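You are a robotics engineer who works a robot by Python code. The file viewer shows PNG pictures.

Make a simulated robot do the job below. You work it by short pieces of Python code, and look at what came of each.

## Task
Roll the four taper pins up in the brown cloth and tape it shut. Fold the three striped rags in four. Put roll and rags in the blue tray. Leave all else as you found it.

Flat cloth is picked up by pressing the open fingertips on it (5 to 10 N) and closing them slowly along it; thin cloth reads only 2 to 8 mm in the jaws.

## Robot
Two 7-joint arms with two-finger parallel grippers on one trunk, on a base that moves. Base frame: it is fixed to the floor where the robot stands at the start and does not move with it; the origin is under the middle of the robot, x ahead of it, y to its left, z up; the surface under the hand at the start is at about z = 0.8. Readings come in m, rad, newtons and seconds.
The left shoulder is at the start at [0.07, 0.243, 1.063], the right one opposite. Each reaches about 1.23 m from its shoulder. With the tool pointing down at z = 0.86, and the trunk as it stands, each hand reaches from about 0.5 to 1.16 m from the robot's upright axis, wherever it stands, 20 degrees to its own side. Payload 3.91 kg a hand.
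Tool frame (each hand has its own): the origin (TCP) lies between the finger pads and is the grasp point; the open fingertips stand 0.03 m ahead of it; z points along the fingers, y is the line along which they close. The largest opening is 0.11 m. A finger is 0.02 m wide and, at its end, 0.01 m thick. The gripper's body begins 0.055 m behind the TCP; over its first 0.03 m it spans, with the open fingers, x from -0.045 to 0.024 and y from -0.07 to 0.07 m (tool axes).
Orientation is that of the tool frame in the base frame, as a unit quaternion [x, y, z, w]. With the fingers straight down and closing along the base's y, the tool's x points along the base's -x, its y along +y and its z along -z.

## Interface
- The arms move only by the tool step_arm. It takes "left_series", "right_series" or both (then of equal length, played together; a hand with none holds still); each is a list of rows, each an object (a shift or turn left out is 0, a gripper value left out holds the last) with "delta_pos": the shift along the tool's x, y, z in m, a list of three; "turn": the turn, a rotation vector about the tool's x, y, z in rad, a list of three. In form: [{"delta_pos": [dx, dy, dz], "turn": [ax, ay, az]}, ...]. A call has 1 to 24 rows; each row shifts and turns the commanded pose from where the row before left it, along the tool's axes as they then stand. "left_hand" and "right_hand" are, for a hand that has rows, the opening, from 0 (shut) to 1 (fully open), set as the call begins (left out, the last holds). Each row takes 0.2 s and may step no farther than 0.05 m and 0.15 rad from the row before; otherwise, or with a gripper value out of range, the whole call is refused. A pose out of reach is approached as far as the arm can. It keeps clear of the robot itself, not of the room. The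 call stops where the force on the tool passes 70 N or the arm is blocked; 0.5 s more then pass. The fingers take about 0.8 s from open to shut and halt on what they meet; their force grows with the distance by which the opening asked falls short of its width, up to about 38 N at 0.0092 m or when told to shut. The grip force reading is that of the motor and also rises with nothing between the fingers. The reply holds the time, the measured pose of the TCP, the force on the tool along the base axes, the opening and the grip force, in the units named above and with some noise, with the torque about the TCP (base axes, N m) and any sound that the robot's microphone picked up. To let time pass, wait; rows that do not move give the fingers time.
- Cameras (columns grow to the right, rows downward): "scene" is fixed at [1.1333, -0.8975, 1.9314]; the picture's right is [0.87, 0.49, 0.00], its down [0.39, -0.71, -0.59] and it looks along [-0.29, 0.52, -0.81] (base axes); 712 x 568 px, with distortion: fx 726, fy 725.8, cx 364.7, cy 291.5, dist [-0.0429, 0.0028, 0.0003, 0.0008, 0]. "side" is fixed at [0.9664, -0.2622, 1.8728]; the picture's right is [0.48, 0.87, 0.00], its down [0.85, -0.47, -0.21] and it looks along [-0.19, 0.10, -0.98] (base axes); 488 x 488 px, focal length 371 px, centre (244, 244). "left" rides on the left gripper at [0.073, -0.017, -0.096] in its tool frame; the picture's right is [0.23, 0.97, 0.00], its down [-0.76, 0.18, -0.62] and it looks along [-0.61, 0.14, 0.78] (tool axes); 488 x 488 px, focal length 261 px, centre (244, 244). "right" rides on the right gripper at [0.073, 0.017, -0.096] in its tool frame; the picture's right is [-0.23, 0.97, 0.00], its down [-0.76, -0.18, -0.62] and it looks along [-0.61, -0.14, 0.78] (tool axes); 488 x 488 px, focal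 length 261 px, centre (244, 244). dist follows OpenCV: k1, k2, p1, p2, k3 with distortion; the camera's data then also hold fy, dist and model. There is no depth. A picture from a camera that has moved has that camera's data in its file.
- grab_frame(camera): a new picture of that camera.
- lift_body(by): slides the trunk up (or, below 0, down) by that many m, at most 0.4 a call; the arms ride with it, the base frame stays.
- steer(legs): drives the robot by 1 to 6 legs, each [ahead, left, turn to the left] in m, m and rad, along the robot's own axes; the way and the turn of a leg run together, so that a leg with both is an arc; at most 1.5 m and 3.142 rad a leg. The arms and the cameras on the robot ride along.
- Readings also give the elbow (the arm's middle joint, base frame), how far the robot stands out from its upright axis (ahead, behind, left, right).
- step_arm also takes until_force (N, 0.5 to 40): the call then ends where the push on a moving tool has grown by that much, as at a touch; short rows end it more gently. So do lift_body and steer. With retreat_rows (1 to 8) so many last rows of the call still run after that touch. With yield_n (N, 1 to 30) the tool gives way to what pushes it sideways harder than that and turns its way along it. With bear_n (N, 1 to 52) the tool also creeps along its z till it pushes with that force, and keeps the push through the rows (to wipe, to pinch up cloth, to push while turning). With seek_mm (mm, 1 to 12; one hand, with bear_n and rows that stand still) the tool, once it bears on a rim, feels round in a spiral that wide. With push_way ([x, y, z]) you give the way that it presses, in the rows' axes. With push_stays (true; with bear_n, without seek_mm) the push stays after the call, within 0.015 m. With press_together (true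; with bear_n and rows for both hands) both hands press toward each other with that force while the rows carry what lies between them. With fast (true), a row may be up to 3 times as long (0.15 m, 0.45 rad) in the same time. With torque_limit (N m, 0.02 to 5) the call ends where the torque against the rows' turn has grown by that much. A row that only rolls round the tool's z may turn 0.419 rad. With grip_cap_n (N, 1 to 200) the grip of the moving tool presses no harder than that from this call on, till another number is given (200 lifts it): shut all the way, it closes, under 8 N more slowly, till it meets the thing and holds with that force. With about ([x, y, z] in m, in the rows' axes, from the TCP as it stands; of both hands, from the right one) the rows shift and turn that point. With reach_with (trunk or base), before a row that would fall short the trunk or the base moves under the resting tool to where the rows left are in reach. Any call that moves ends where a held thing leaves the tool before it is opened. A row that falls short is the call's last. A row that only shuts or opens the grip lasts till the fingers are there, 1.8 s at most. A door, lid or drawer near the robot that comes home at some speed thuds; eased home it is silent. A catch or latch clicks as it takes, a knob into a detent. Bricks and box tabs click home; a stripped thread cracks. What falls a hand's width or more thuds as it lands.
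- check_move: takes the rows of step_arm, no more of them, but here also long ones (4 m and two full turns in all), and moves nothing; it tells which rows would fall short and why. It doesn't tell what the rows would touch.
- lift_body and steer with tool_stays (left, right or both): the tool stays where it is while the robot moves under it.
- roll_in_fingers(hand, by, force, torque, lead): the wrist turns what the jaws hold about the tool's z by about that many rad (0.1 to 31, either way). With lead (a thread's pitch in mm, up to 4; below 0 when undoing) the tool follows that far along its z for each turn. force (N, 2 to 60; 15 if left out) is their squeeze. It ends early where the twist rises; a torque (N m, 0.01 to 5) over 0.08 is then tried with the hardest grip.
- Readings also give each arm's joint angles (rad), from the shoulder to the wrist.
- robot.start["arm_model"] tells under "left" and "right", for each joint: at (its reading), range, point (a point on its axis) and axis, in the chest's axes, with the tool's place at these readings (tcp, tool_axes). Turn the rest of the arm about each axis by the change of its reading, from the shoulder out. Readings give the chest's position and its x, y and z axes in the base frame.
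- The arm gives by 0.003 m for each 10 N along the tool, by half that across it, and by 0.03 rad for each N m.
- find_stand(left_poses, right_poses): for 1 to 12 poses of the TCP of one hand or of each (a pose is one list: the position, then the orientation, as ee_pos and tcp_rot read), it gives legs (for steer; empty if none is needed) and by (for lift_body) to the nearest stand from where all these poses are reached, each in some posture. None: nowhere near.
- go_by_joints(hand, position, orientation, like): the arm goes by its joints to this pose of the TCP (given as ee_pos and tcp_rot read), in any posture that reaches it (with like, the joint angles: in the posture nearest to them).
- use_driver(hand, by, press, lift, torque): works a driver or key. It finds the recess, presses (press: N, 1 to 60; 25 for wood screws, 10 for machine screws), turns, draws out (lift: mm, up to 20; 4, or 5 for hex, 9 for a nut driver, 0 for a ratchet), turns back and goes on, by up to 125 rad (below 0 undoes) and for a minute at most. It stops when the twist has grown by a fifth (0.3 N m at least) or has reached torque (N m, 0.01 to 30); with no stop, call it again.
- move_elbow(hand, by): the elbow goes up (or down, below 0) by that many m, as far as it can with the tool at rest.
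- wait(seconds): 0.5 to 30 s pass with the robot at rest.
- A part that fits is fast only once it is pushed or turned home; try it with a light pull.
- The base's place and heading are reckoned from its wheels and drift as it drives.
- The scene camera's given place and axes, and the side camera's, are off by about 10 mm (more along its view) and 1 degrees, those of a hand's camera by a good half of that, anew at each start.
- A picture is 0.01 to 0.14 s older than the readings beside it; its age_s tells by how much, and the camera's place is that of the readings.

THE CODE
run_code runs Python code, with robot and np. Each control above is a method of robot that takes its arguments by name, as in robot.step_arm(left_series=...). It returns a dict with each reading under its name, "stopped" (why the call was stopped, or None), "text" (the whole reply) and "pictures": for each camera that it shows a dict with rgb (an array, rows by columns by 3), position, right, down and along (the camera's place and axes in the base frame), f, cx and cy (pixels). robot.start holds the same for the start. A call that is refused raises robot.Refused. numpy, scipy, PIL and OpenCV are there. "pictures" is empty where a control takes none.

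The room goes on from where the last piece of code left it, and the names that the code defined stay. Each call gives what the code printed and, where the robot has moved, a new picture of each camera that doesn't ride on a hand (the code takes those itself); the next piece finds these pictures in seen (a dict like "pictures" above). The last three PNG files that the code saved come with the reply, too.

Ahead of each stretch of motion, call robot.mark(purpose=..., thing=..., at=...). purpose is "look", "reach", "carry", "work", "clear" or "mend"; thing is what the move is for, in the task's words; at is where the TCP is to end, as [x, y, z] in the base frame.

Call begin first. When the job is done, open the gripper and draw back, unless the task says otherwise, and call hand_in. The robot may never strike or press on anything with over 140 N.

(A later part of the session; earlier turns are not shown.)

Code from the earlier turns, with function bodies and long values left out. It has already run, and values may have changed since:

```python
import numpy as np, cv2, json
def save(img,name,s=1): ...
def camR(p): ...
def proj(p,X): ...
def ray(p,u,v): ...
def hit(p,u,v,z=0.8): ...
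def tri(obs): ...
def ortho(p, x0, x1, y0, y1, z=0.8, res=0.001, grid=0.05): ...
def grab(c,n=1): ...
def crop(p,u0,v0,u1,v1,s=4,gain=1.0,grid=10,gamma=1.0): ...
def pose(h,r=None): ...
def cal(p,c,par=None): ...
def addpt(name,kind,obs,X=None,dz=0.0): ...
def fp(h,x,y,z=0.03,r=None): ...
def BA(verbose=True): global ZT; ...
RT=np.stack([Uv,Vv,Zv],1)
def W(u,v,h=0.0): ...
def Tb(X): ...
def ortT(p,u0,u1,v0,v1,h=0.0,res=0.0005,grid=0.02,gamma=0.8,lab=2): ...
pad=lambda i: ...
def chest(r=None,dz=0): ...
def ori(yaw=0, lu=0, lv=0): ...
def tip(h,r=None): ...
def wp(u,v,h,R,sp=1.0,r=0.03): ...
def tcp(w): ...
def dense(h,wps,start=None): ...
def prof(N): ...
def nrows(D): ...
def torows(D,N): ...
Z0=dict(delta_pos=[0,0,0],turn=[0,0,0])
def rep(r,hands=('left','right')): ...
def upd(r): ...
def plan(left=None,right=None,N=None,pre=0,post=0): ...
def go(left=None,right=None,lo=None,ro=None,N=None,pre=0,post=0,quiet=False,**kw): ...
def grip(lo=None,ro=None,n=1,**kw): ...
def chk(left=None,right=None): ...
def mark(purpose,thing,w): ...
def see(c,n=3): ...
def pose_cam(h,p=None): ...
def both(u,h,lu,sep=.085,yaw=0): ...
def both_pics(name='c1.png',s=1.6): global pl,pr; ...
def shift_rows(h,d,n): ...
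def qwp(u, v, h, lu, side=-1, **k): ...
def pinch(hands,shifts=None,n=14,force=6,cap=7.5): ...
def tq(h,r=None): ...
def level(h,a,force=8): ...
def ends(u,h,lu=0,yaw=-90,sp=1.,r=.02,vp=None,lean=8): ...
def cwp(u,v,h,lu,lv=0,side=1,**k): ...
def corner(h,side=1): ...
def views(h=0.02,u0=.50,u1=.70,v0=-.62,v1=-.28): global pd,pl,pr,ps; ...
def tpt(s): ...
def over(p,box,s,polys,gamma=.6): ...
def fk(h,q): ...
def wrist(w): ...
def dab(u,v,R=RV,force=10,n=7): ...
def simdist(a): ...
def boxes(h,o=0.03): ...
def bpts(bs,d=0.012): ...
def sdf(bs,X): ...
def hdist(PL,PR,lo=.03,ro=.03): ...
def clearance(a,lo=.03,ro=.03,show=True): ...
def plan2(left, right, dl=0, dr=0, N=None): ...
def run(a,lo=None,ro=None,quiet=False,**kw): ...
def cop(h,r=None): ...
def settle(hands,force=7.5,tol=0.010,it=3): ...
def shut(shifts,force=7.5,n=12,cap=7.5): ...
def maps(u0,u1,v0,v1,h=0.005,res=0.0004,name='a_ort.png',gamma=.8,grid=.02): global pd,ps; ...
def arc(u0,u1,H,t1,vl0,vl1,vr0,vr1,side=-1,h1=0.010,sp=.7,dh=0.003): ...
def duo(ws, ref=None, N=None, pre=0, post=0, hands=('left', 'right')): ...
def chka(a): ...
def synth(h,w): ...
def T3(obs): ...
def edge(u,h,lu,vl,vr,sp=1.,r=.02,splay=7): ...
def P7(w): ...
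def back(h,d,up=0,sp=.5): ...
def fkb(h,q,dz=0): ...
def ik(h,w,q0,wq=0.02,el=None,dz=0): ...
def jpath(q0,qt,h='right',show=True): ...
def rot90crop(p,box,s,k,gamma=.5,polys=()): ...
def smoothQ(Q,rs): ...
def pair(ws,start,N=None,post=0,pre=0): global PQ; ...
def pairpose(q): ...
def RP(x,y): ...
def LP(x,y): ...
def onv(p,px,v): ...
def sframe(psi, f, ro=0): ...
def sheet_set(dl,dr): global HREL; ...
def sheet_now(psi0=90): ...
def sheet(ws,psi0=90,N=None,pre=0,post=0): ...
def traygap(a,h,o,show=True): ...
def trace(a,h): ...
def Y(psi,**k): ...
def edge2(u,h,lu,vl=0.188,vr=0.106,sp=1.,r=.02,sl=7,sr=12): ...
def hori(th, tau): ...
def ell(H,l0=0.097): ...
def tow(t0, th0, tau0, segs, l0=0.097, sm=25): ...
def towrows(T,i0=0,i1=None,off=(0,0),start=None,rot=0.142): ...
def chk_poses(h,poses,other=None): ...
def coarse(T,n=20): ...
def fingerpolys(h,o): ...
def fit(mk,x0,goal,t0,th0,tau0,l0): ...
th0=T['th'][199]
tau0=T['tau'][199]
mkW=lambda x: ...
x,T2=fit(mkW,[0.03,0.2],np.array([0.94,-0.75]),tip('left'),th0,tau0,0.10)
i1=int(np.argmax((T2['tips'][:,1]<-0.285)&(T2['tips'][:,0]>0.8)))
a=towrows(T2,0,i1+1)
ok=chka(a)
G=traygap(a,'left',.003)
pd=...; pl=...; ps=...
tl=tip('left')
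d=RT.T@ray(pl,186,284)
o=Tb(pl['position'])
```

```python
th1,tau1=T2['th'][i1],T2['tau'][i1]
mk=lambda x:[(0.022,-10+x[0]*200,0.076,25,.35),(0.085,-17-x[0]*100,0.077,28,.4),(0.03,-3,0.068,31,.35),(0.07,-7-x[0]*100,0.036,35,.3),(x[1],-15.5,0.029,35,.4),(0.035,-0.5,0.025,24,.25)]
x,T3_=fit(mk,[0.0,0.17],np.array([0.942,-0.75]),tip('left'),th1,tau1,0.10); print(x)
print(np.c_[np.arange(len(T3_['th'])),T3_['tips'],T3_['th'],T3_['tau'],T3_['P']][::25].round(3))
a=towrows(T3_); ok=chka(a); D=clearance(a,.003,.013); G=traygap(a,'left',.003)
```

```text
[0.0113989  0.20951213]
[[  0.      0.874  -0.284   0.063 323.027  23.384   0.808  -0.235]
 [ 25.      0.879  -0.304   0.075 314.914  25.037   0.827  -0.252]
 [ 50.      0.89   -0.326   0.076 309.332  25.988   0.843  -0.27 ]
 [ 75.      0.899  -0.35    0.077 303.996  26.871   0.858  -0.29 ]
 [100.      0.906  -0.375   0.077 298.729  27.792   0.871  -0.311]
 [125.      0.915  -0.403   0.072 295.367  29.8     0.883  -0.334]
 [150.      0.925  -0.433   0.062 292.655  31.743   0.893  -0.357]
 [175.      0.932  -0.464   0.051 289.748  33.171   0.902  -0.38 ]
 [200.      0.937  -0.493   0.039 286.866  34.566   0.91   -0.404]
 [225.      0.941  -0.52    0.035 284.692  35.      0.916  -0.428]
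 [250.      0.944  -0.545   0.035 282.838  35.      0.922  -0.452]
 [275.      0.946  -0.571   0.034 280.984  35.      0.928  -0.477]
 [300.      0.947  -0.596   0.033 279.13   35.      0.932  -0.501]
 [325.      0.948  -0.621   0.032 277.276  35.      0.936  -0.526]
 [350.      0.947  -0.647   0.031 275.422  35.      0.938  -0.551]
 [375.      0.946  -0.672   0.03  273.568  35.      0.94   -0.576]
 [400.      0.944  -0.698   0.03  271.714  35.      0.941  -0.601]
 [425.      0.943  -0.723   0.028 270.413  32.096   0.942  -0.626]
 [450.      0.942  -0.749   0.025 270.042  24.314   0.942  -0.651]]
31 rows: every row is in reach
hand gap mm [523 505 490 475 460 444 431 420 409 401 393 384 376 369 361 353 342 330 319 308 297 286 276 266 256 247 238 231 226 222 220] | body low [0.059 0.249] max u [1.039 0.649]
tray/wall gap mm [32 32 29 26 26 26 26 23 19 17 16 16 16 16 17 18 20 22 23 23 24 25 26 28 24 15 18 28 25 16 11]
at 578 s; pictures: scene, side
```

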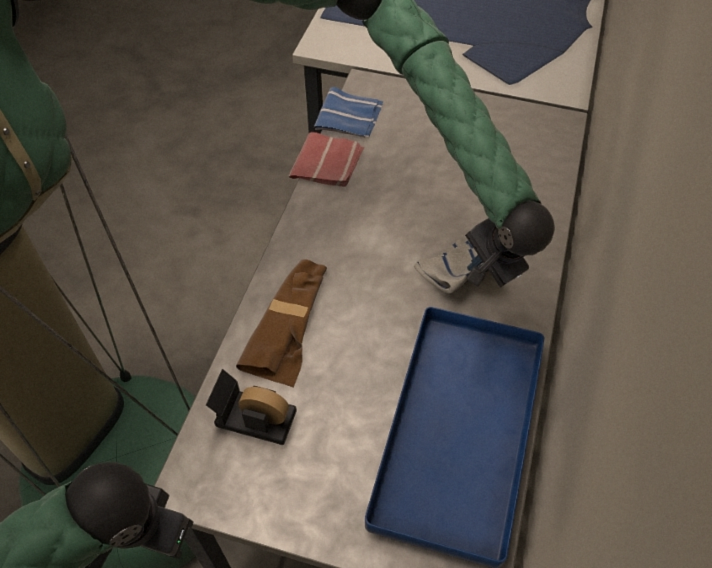

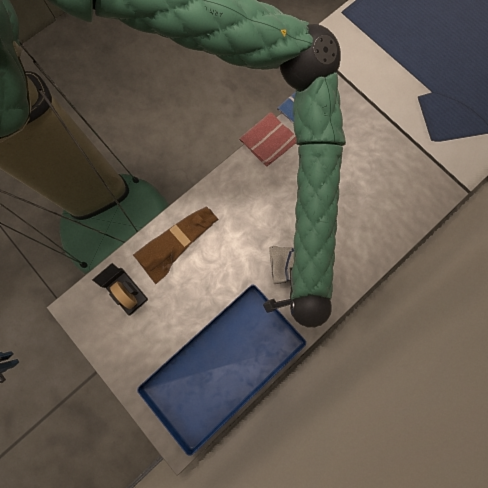

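```python
def look3(cs,cd,name='c2.png',n=150,s=6):
    global pl,ps,pd
    pl=see('left',3); ps=see('scene'); pd=see('side')
    def cr(p,X):
        x,y=[int(q) for q in np.ravel(proj(p,X))[:2]]; H_,W_=p['rgb'].shape[:2]
        x=min(max(x-n//2,0),W_-n); y=min(max(y-n//2,0),H_-n); return crop(p,x,y,x+n,y+n,s=s,gamma=.75)
    save(np.hstack([cr(ps,W(*cs)),cr(pd,W(*(cd or cs)))]),name)
    save(crop(pl,100,0,420,330,s=3,gamma=.7),'c1.png')
i2=165
a=towrows(T3_,0,i2+1); G=traygap(a,'left',.003)
if G.min()>0.012:
    r=run(a); look3((0.92,-0.40,0.03),None)
```

```text
tray/wall gap mm [32 32 29 26 25 26 26 24 20 18 17 16 16]
t=581.1 stop=None
  left tip=[ 0.9302 -0.4513  0.0546] open=0.0027 grip=22.5 F=[-0.3  1.  -0.1]
  left joints allow a turn about the tool's z of: [4.363, -1.92]
at 581 s; pictures: scene, side, c2.png, c1.png
```

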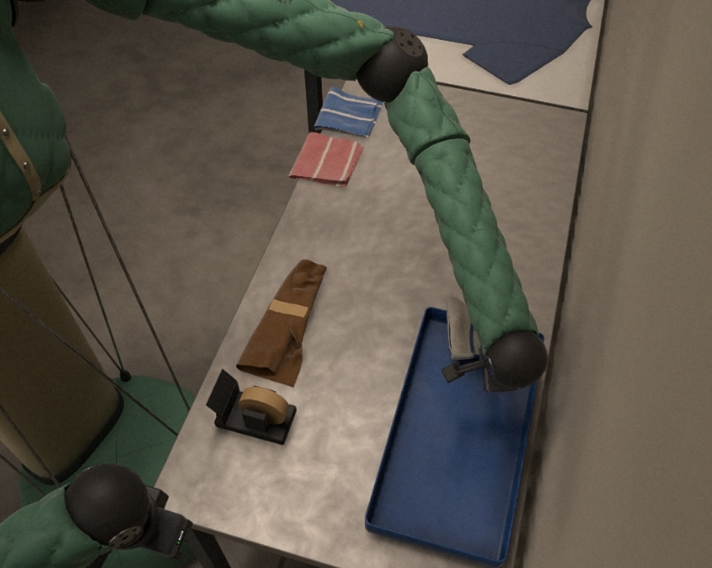

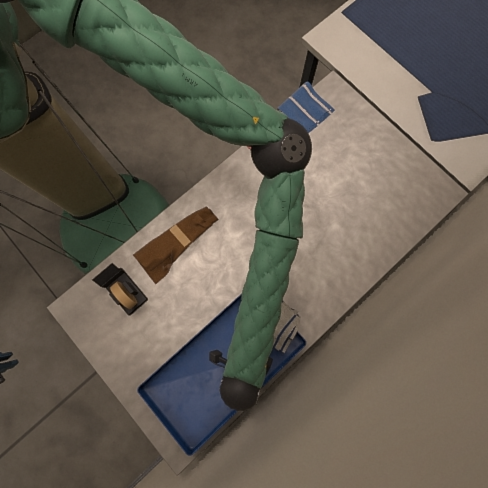

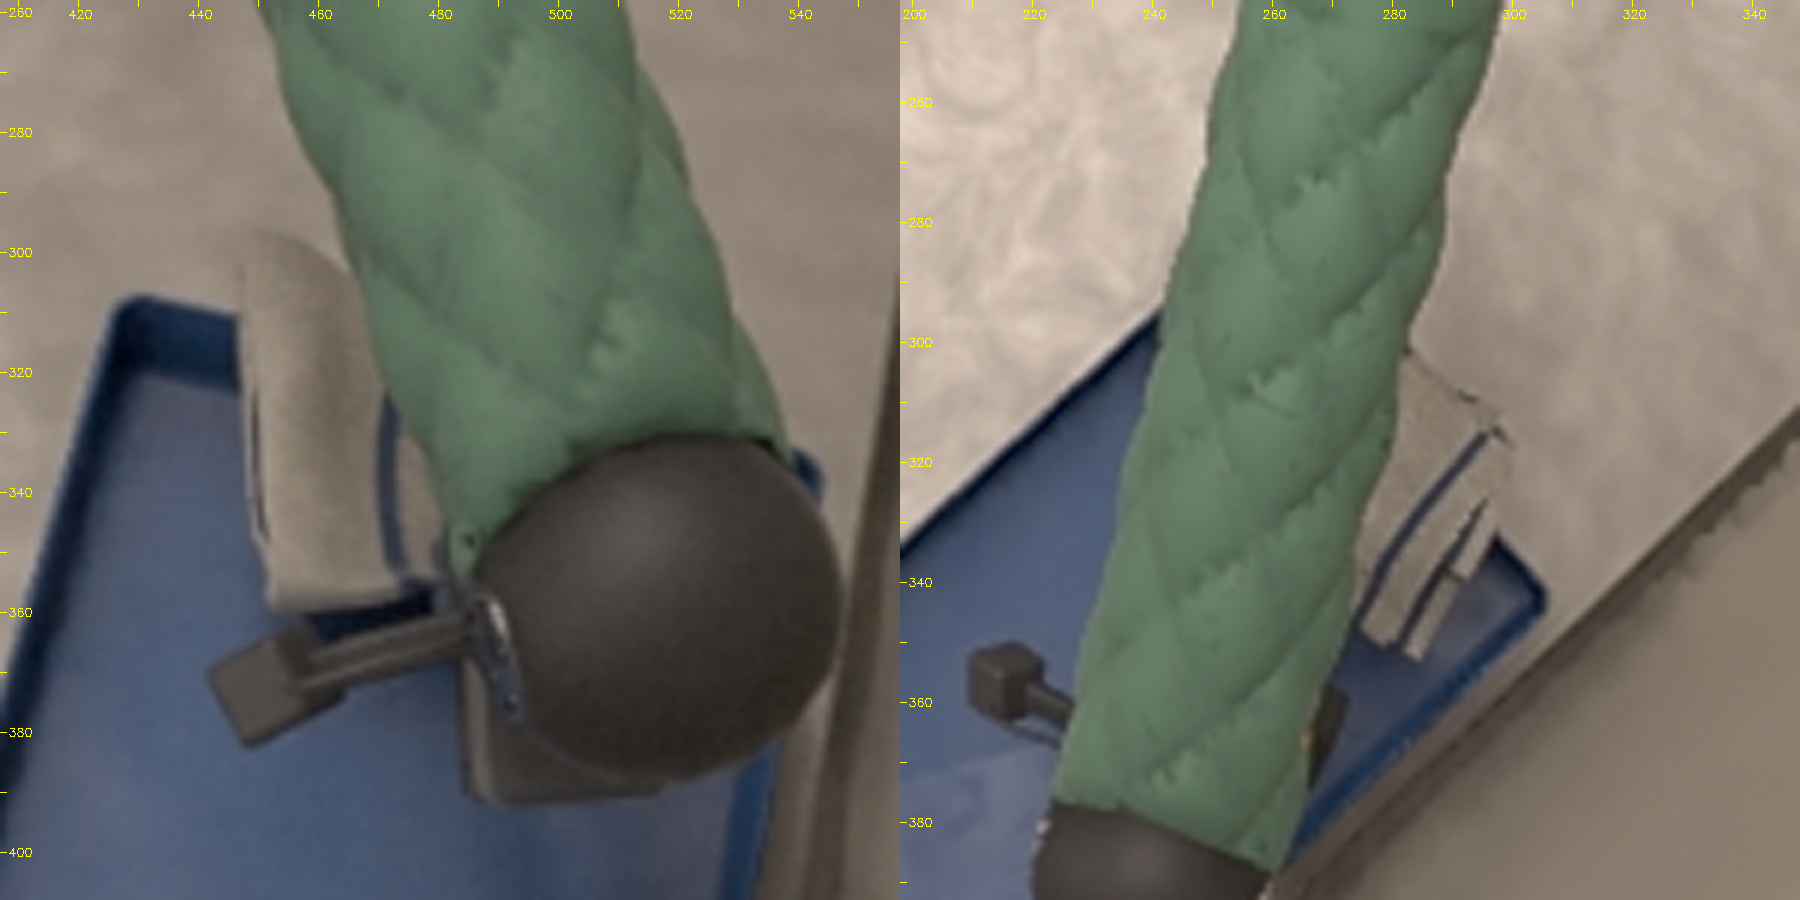

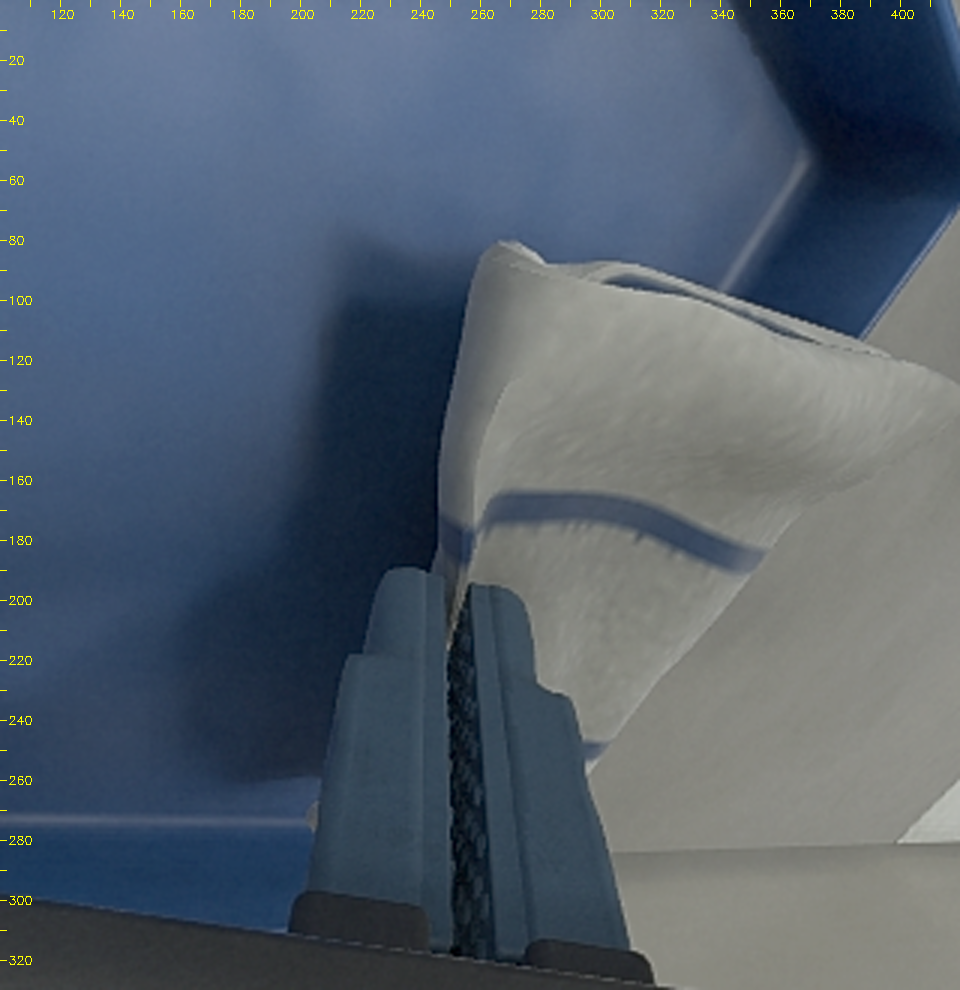

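```python
a=towrows(T3_,i2,None); G=traygap(a,'left',.003)
if G.min()>0.009:
    r=run(a); look3((0.93,-0.68,0.01),None)
```

```text
tray/wall gap mm [15 16 16 18 19 20 22 23 24 24 25 26 28 22 14 19 29 24 15 11]
t=586.1 stop=None
  left tip=[ 0.9407 -0.7501  0.0249] open=0.0027 grip=22.7 F=[-0.8  0.4 -0.2]
  left joints allow a turn about the tool's z of: [4.189, -2.443]
at 586 s; pictures: scene, side, c2.png, c1.png
```

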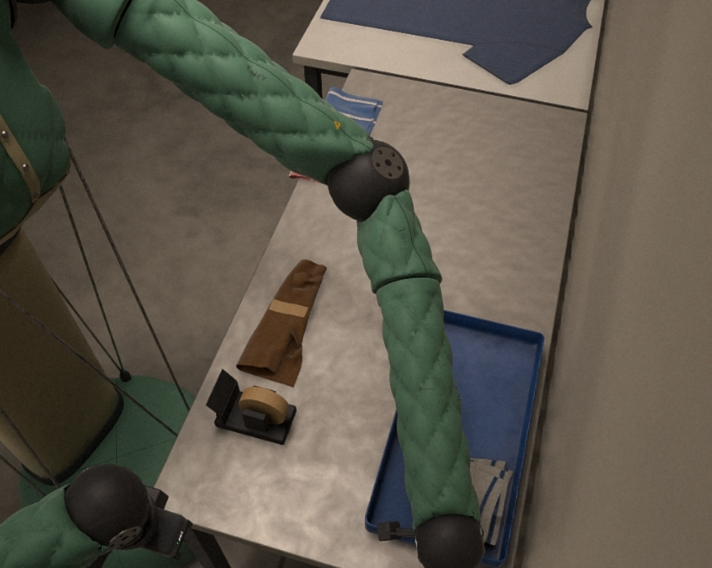

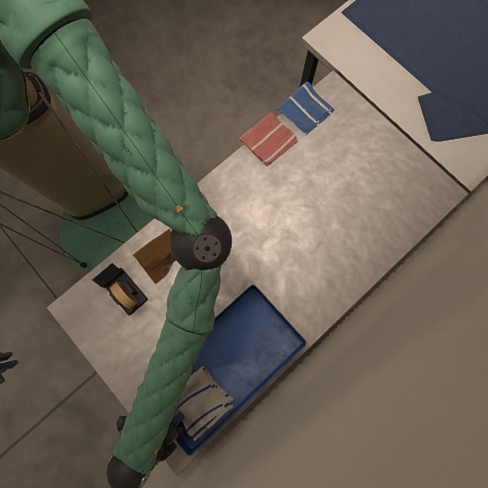

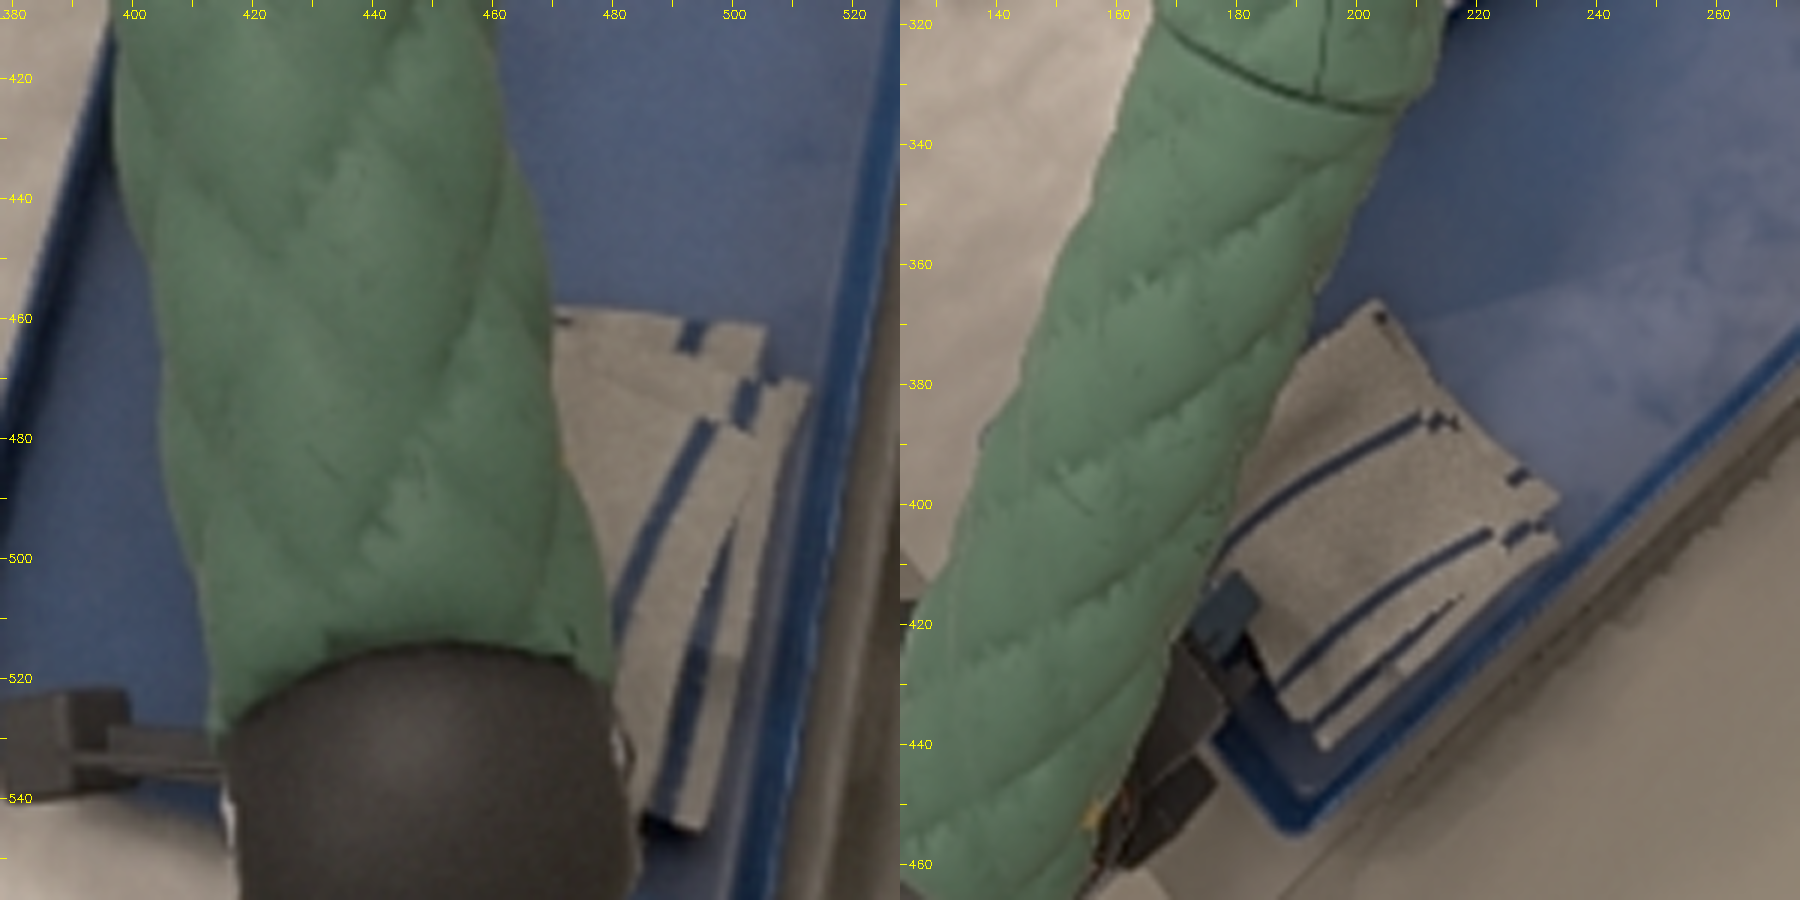

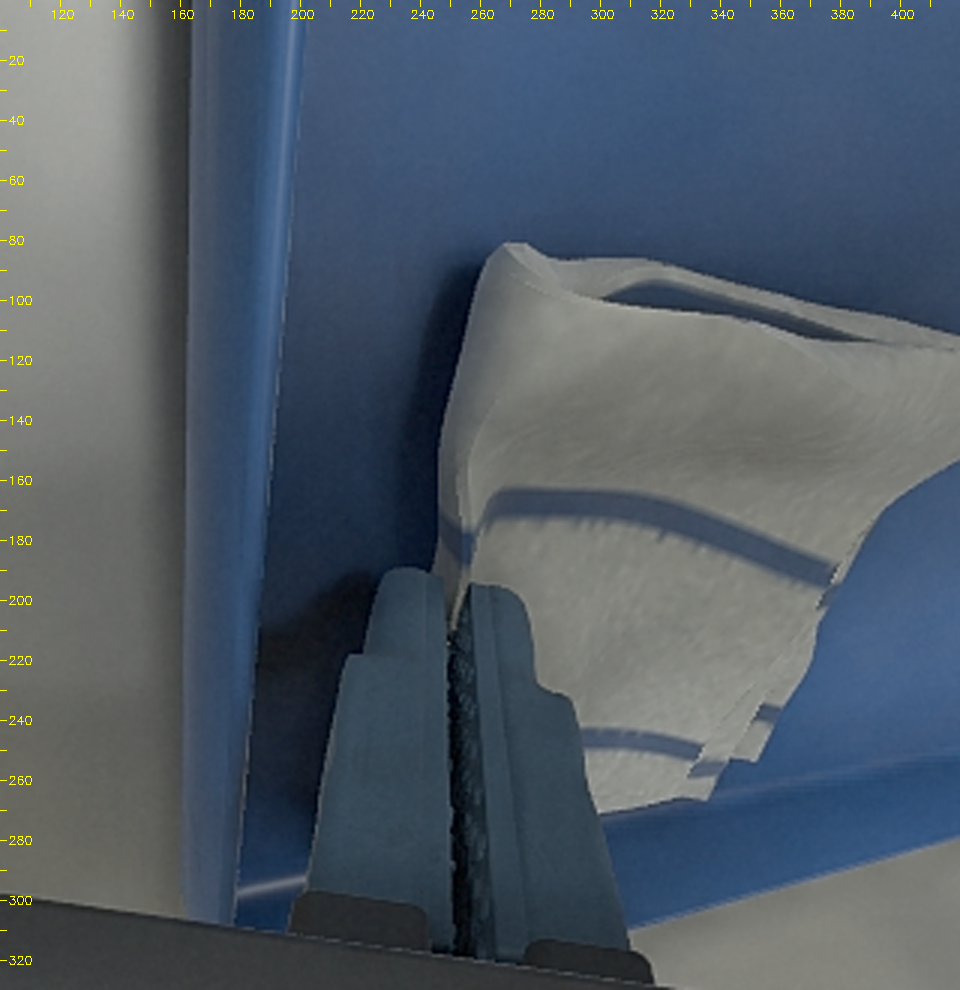

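```python
def toCrease(v,via):
    return [back('left',0.035)]+via+[wp(0.395,v-0.01,0.05,ori(-90,-68,0),sp=.9),wp(0.412,v,0.011,ori(-90,-75,0),sp=.5)]
L=toCrease(-0.032,[wp(0.90,-0.70,0.125,hori(265,22)),wp(0.58,-0.27,0.115,hori(215,38))])
a=plan(left=L); ok=chka(a); D=clearance(a,.046,.013); G=traygap(a,'left',.012)
print(trace(a,'left').round(3)[::2])
if ok and G.min()>0.005 and D.min()>0.03:
    n1=6
    mark('clear','white striped rag',W(0.90,-0.71,0.15))
    r=run({k:[Z0]*3+v[:n1] for k,v in a.items()},lo=0.012)
    if not r['stopped']:
        mark('reach','red striped rag',W(0.425,-0.032,0.017))
        r=run({k:v[n1:] for k,v in a.items()},lo=0.046)
    pl=see('left',3); save(over(pl,(130,0,370,330),3,[([W(0.461,v,.001) for v in np.linspace(-.6,.05,30)],(255,0,0))],gamma=.7),'c1.png')
    maps(0.79,1.05,-0.82,-0.36,h=0.012,res=0.0005)
```

```text
26 rows: every row is in reach
hand gap mm [213 201 183 180 187 184 195 217 232 254 286 323 360 399 440 485 530 580 633 687 734 776 813 842 851 855] | body low [0.085 0.248] max u [0.988 0.649]
tray/wall gap mm [ 10  16  57  98  86  74  70  71  80  97 117 137 159 187 220 255 288 321 355 391 427 463 500 522 521 520]
[[ 0.941 -0.755  0.036]
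 [ 0.921 -0.733  0.09 ]
 [ 0.875 -0.667  0.124]
 [ 0.821 -0.594  0.123]
 [ 0.767 -0.521  0.121]
 [ 0.713 -0.448  0.119]
 [ 0.659 -0.376  0.117]
 [ 0.605 -0.304  0.116]
 [ 0.555 -0.239  0.106]
 [ 0.507 -0.18   0.089]
 [ 0.459 -0.121  0.072]
 [ 0.411 -0.062  0.055]
 [ 0.408 -0.034  0.02 ]]
t=588.8 stop=None
  left tip=[ 0.8477 -0.6308  0.1233] open=0.0127 grip=0.0 F=[-0.4 -0.  -0.4]
  left joints allow a turn about the tool's z of: [4.363, -2.094]
t=593.7 stop=None
  left tip=[ 0.4094 -0.0348  0.0094] open=0.0456 grip=0.0 F=[-1.1  1.1 -0.1]
  left joints allow a turn about the tool's z of: [4.189, -1.745]
at 594 s; pictures: scene, side, c1.png, a_ort.png
```

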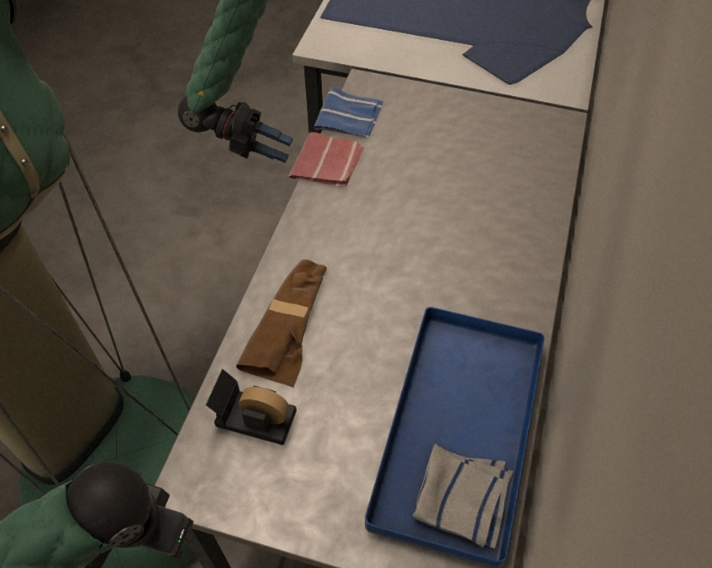

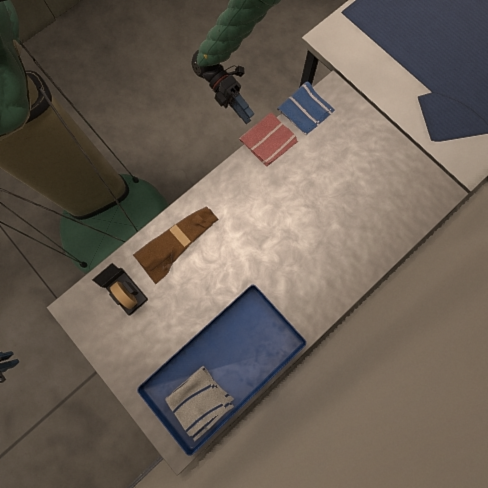

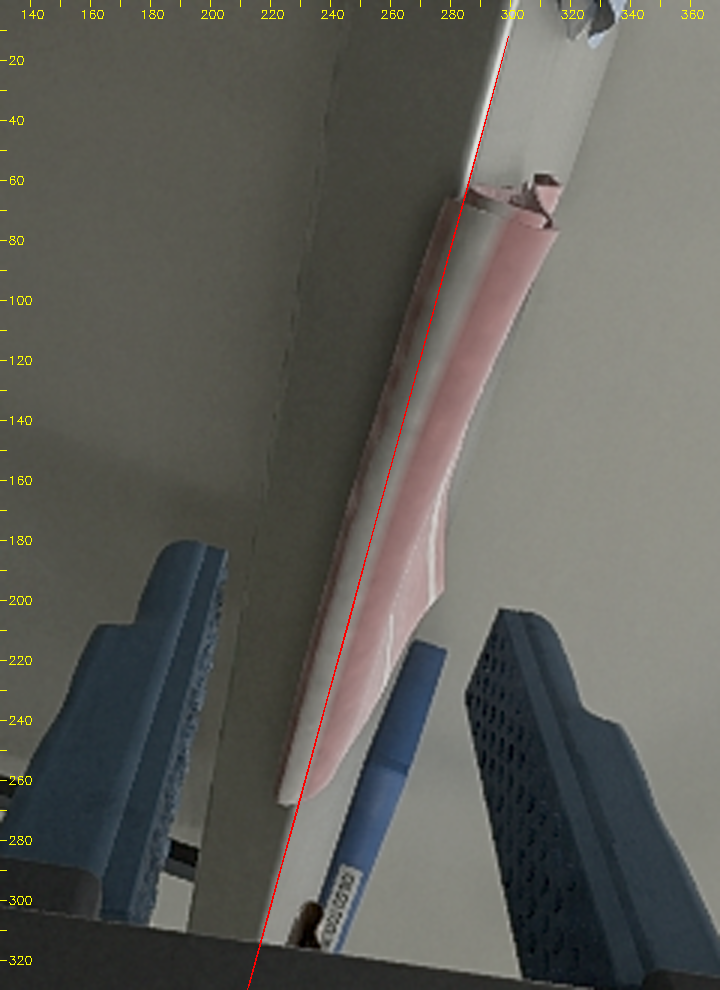

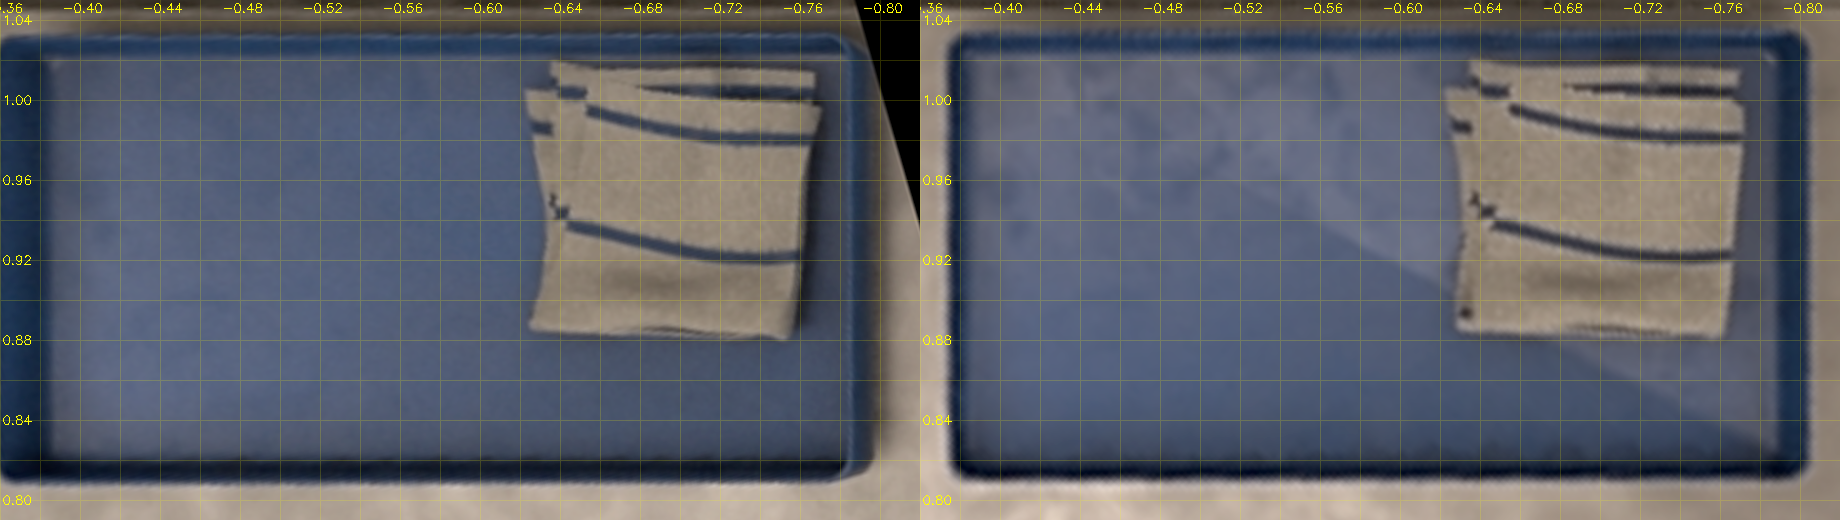

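```python
a=plan(left=[wp(0.4525,-0.031,0.0075,ori(-90,-75,0),sp=.3)])
r=run(a,lo=0.036)
if not r['stopped']:
    r=grip(lo=0,n=2)
pl=see('left',3); save(crop(pl,130,0,370,330,s=3,gamma=.7),'c1.png')
```

```text
t=595.2 stop=None
  left tip=[ 0.452  -0.0309  0.0076] open=0.0356 grip=0.0 F=[-1.4  0.6 -0.1]
  left joints allow a turn about the tool's z of: [4.189, -1.745]
t=597.4 stop=None
  left tip=[ 0.4521 -0.0307  0.008 ] open=0.0054 grip=24.1 F=[-1.   1.4 -0.3]
  left joints allow a turn about the tool's z of: [4.189, -1.745]
at 597 s; pictures: scene, side, c1.png
```

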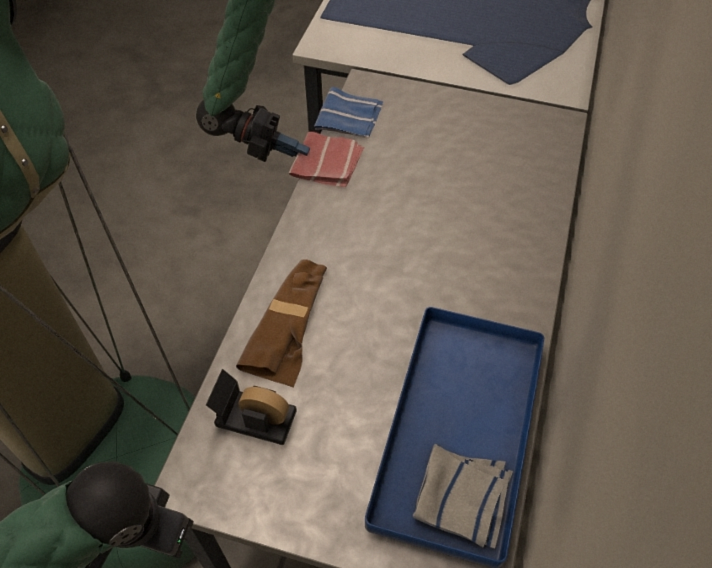

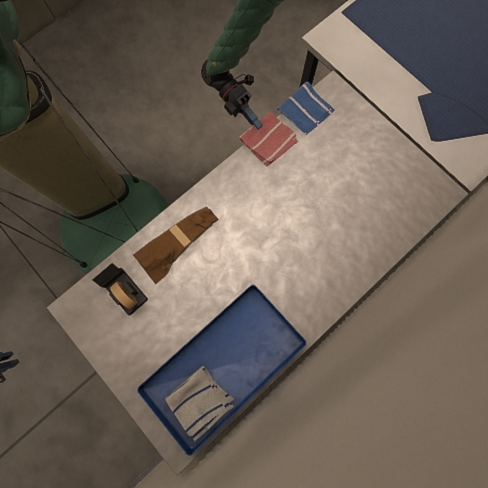

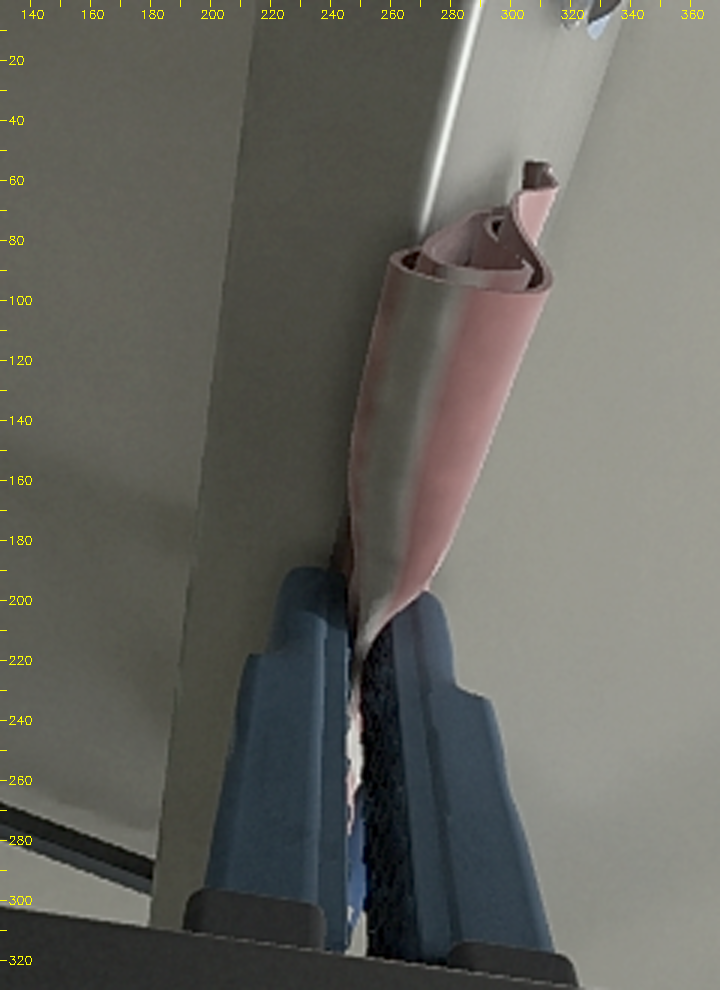

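```python
mk=lambda x:[(0,0,0.032,49,.3),(0.02,100,0.032,46,.4),(0.035,60,0.032,44,.45),(x[0],0,0.034,32,.55),(0.13,-32,0.042,27,.55),(0.115,-17,0.073,26,.5),(0.075,-6,0.074,30,.45),(0.03,-2,0.066,32,.35),(0.065,-5,0.038,36,.3),(x[1],-7,0.034,38,.35),(0.015,-1,0.029,38,.25)]
x,T=fit(mk,[0.15,0.06],np.array([0.944,-0.629]),tip('left'),180,75,0.09); print(x)
print(np.c_[np.arange(len(T['th'])),T['tips'],T['th'],T['tau'],T['P']][::50].round(3))
a=towrows(T); ok=chka(a); D=clearance(a,.006,.013); G=traygap(a,'left',.006)
```

```text
[0.19701296 0.05072101]
[[  0.      0.452  -0.031   0.008 180.     75.      0.542  -0.031]
 [ 50.      0.455  -0.038   0.032 184.578  49.225   0.541  -0.031]
 [100.      0.465  -0.081   0.032 214.337  47.97    0.536  -0.033]
 [150.      0.495  -0.115   0.032 244.458  47.066   0.532  -0.037]
 [200.      0.538  -0.129   0.032 274.578  46.162   0.531  -0.043]
 [250.      0.585  -0.128   0.032 304.6    45.18    0.536  -0.057]
 [300.      0.627  -0.106   0.032 334.456  44.17    0.55   -0.069]
 [350.      0.671  -0.113   0.032 340.     41.503   0.591  -0.084]
 [400.      0.718  -0.13    0.033 340.     38.457   0.638  -0.101]
 [450.      0.765  -0.147   0.033 340.     35.411   0.685  -0.118]
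 [500.      0.812  -0.165   0.034 339.793  32.384   0.732  -0.135]
 [550.      0.85   -0.199   0.037 329.169  30.308   0.777  -0.156]
 [600.      0.878  -0.243   0.04  316.862  28.385   0.817  -0.186]
 [650.      0.897  -0.289   0.046 305.93   26.878   0.85   -0.224]
 [700.      0.911  -0.33    0.059 298.539  26.443   0.876  -0.266]
 [750.      0.92   -0.371   0.072 291.327  26.172   0.897  -0.311]
 [800.      0.932  -0.418   0.074 287.08   28.613   0.914  -0.359]
 [850.      0.942  -0.473   0.067 283.391  31.596   0.927  -0.407]
 [900.      0.95   -0.535   0.047 279.615  34.708   0.937  -0.456]
 [950.      0.949  -0.59    0.036 273.94   37.16    0.943  -0.506]]
58 rows: every row is in reach
hand gap mm [845 841 836 820 789 751 708 667 629 597 571 554 547 546 545 542 545 553 570 595 626 648 668 664 660 656 652 649 647 646 633 613 591 569 547 526 508 489 471
 452 436 420 404 389 378 367 358 350 342 334 327 319 310 296 283 270 264 261] | body low [0.038 0.249] max u [1.033 0.649]
tray/wall gap mm [491 488 486 479 468 453 438 423 406 386 362 333 302 270 241 215 193 181 181 178 176 179 172 159 147 133 113  94  74  55  40  31  24  22  22  24  23  24  22
  20  25  29  28  27  26  25  24  25  25  26  27  28  26  27  31  34  36  37]
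at 597 s; pictures: scene, side
```

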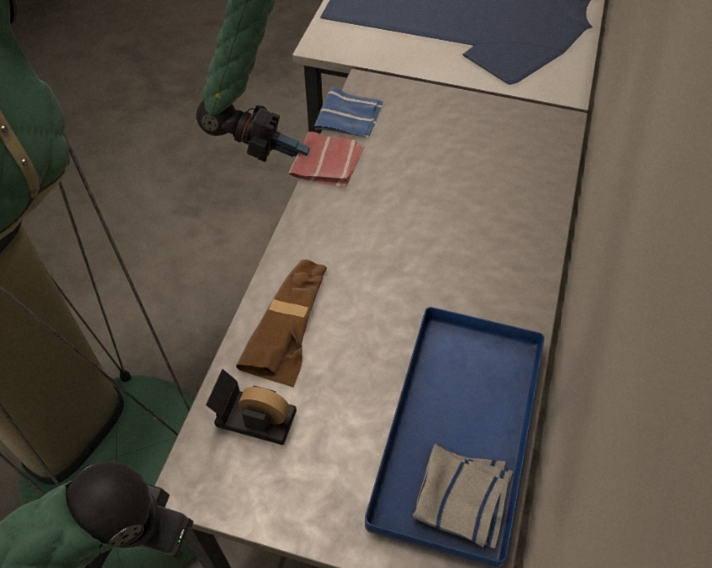

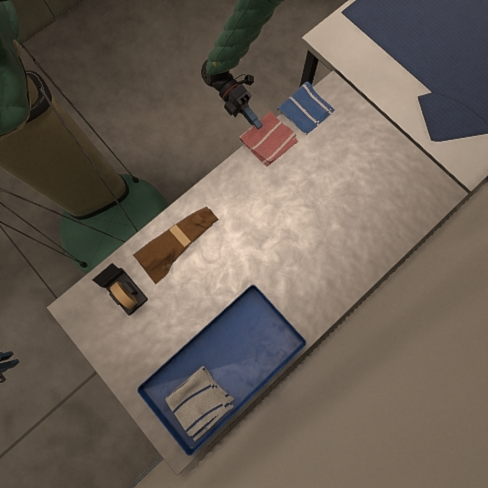

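```python
mk=lambda x:[(0,0,0.032,49,.3),(0.02,100,0.032,46,.4),(0.035,60,0.032,44,.45),(x[0],0,0.034,32,.55),(0.13,-32,0.052,27,.55),(0.06,-10,0.074,26,.45),(0.13,-14,0.074,30,.45),(0.03,-2,0.066,32,.35),(0.05,-5,0.048,36,.3),(x[1],-6.5,0.048,38,.35),(0.003,-.5,0.029,38,.2)]
x,T=fit(mk,[0.19,0.06],np.array([0.944,-0.629]),tip('left'),180,75,0.09); print(x)
i1=int(np.argmax(T['tips'][:,1]<-0.30))
a=towrows(T); ok=chka(a); D=clearance(a,.006,.013,show=False); G=traygap(a,'left',.006)
print(np.c_[T['tips'],T['th'],T['tau']][i1::25].round(3))
if ok and G.min()>0.015 and D.min()>0.05:
    mark('carry','red striped rag',W(0.944,-0.647,0.053))
    r=run(towrows(T,0,i1+1)); look3((0.88,-0.29,0.03),None)
```

```text
[0.20098812 0.07554618]
60 rows: every row is in reach
tray/wall gap mm [491 488 486 479 468 454 439 425 408 389 365 338 307 275 246 221 197 183 181 179 175 181 174 163 151 139 120 101  81  62  44  33  25  21  20  23  25  28  30
  27  23  24  24  25  27  27  26  27  28  29  32  34  36  37  39  40  42  40  38  37]
[[  0.902  -0.301   0.064 302.333  26.433]
 [  0.907  -0.319   0.073 298.322  26.142]
 [  0.915  -0.342   0.074 295.415  26.738]
 [  0.922  -0.366   0.074 292.723  27.508]
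 [  0.929  -0.39    0.074 290.031  28.277]
 [  0.934  -0.415   0.074 287.338  29.046]
 [  0.938  -0.44    0.074 284.681  29.846]
 [  0.943  -0.468   0.069 282.732  31.267]
 [  0.947  -0.499   0.061 280.6    33.12 ]
 [  0.948  -0.53    0.052 278.101  35.118]
 [  0.949  -0.557   0.048 275.787  36.373]
 [  0.948  -0.582   0.048 273.62   37.04 ]
 [  0.946  -0.608   0.048 271.456  37.706]
 [  0.944  -0.627   0.033 270.111  38.   ]]
t=606.0 stop=None
  left tip=[ 0.9011 -0.3026  0.0644] open=0.0043 grip=21.5 F=[-0.2  0.3 -0.7]
  left joints allow a turn about the tool's z of: [4.363, -1.92]
at 606 s; pictures: scene, side, c2.png, c1.png
```

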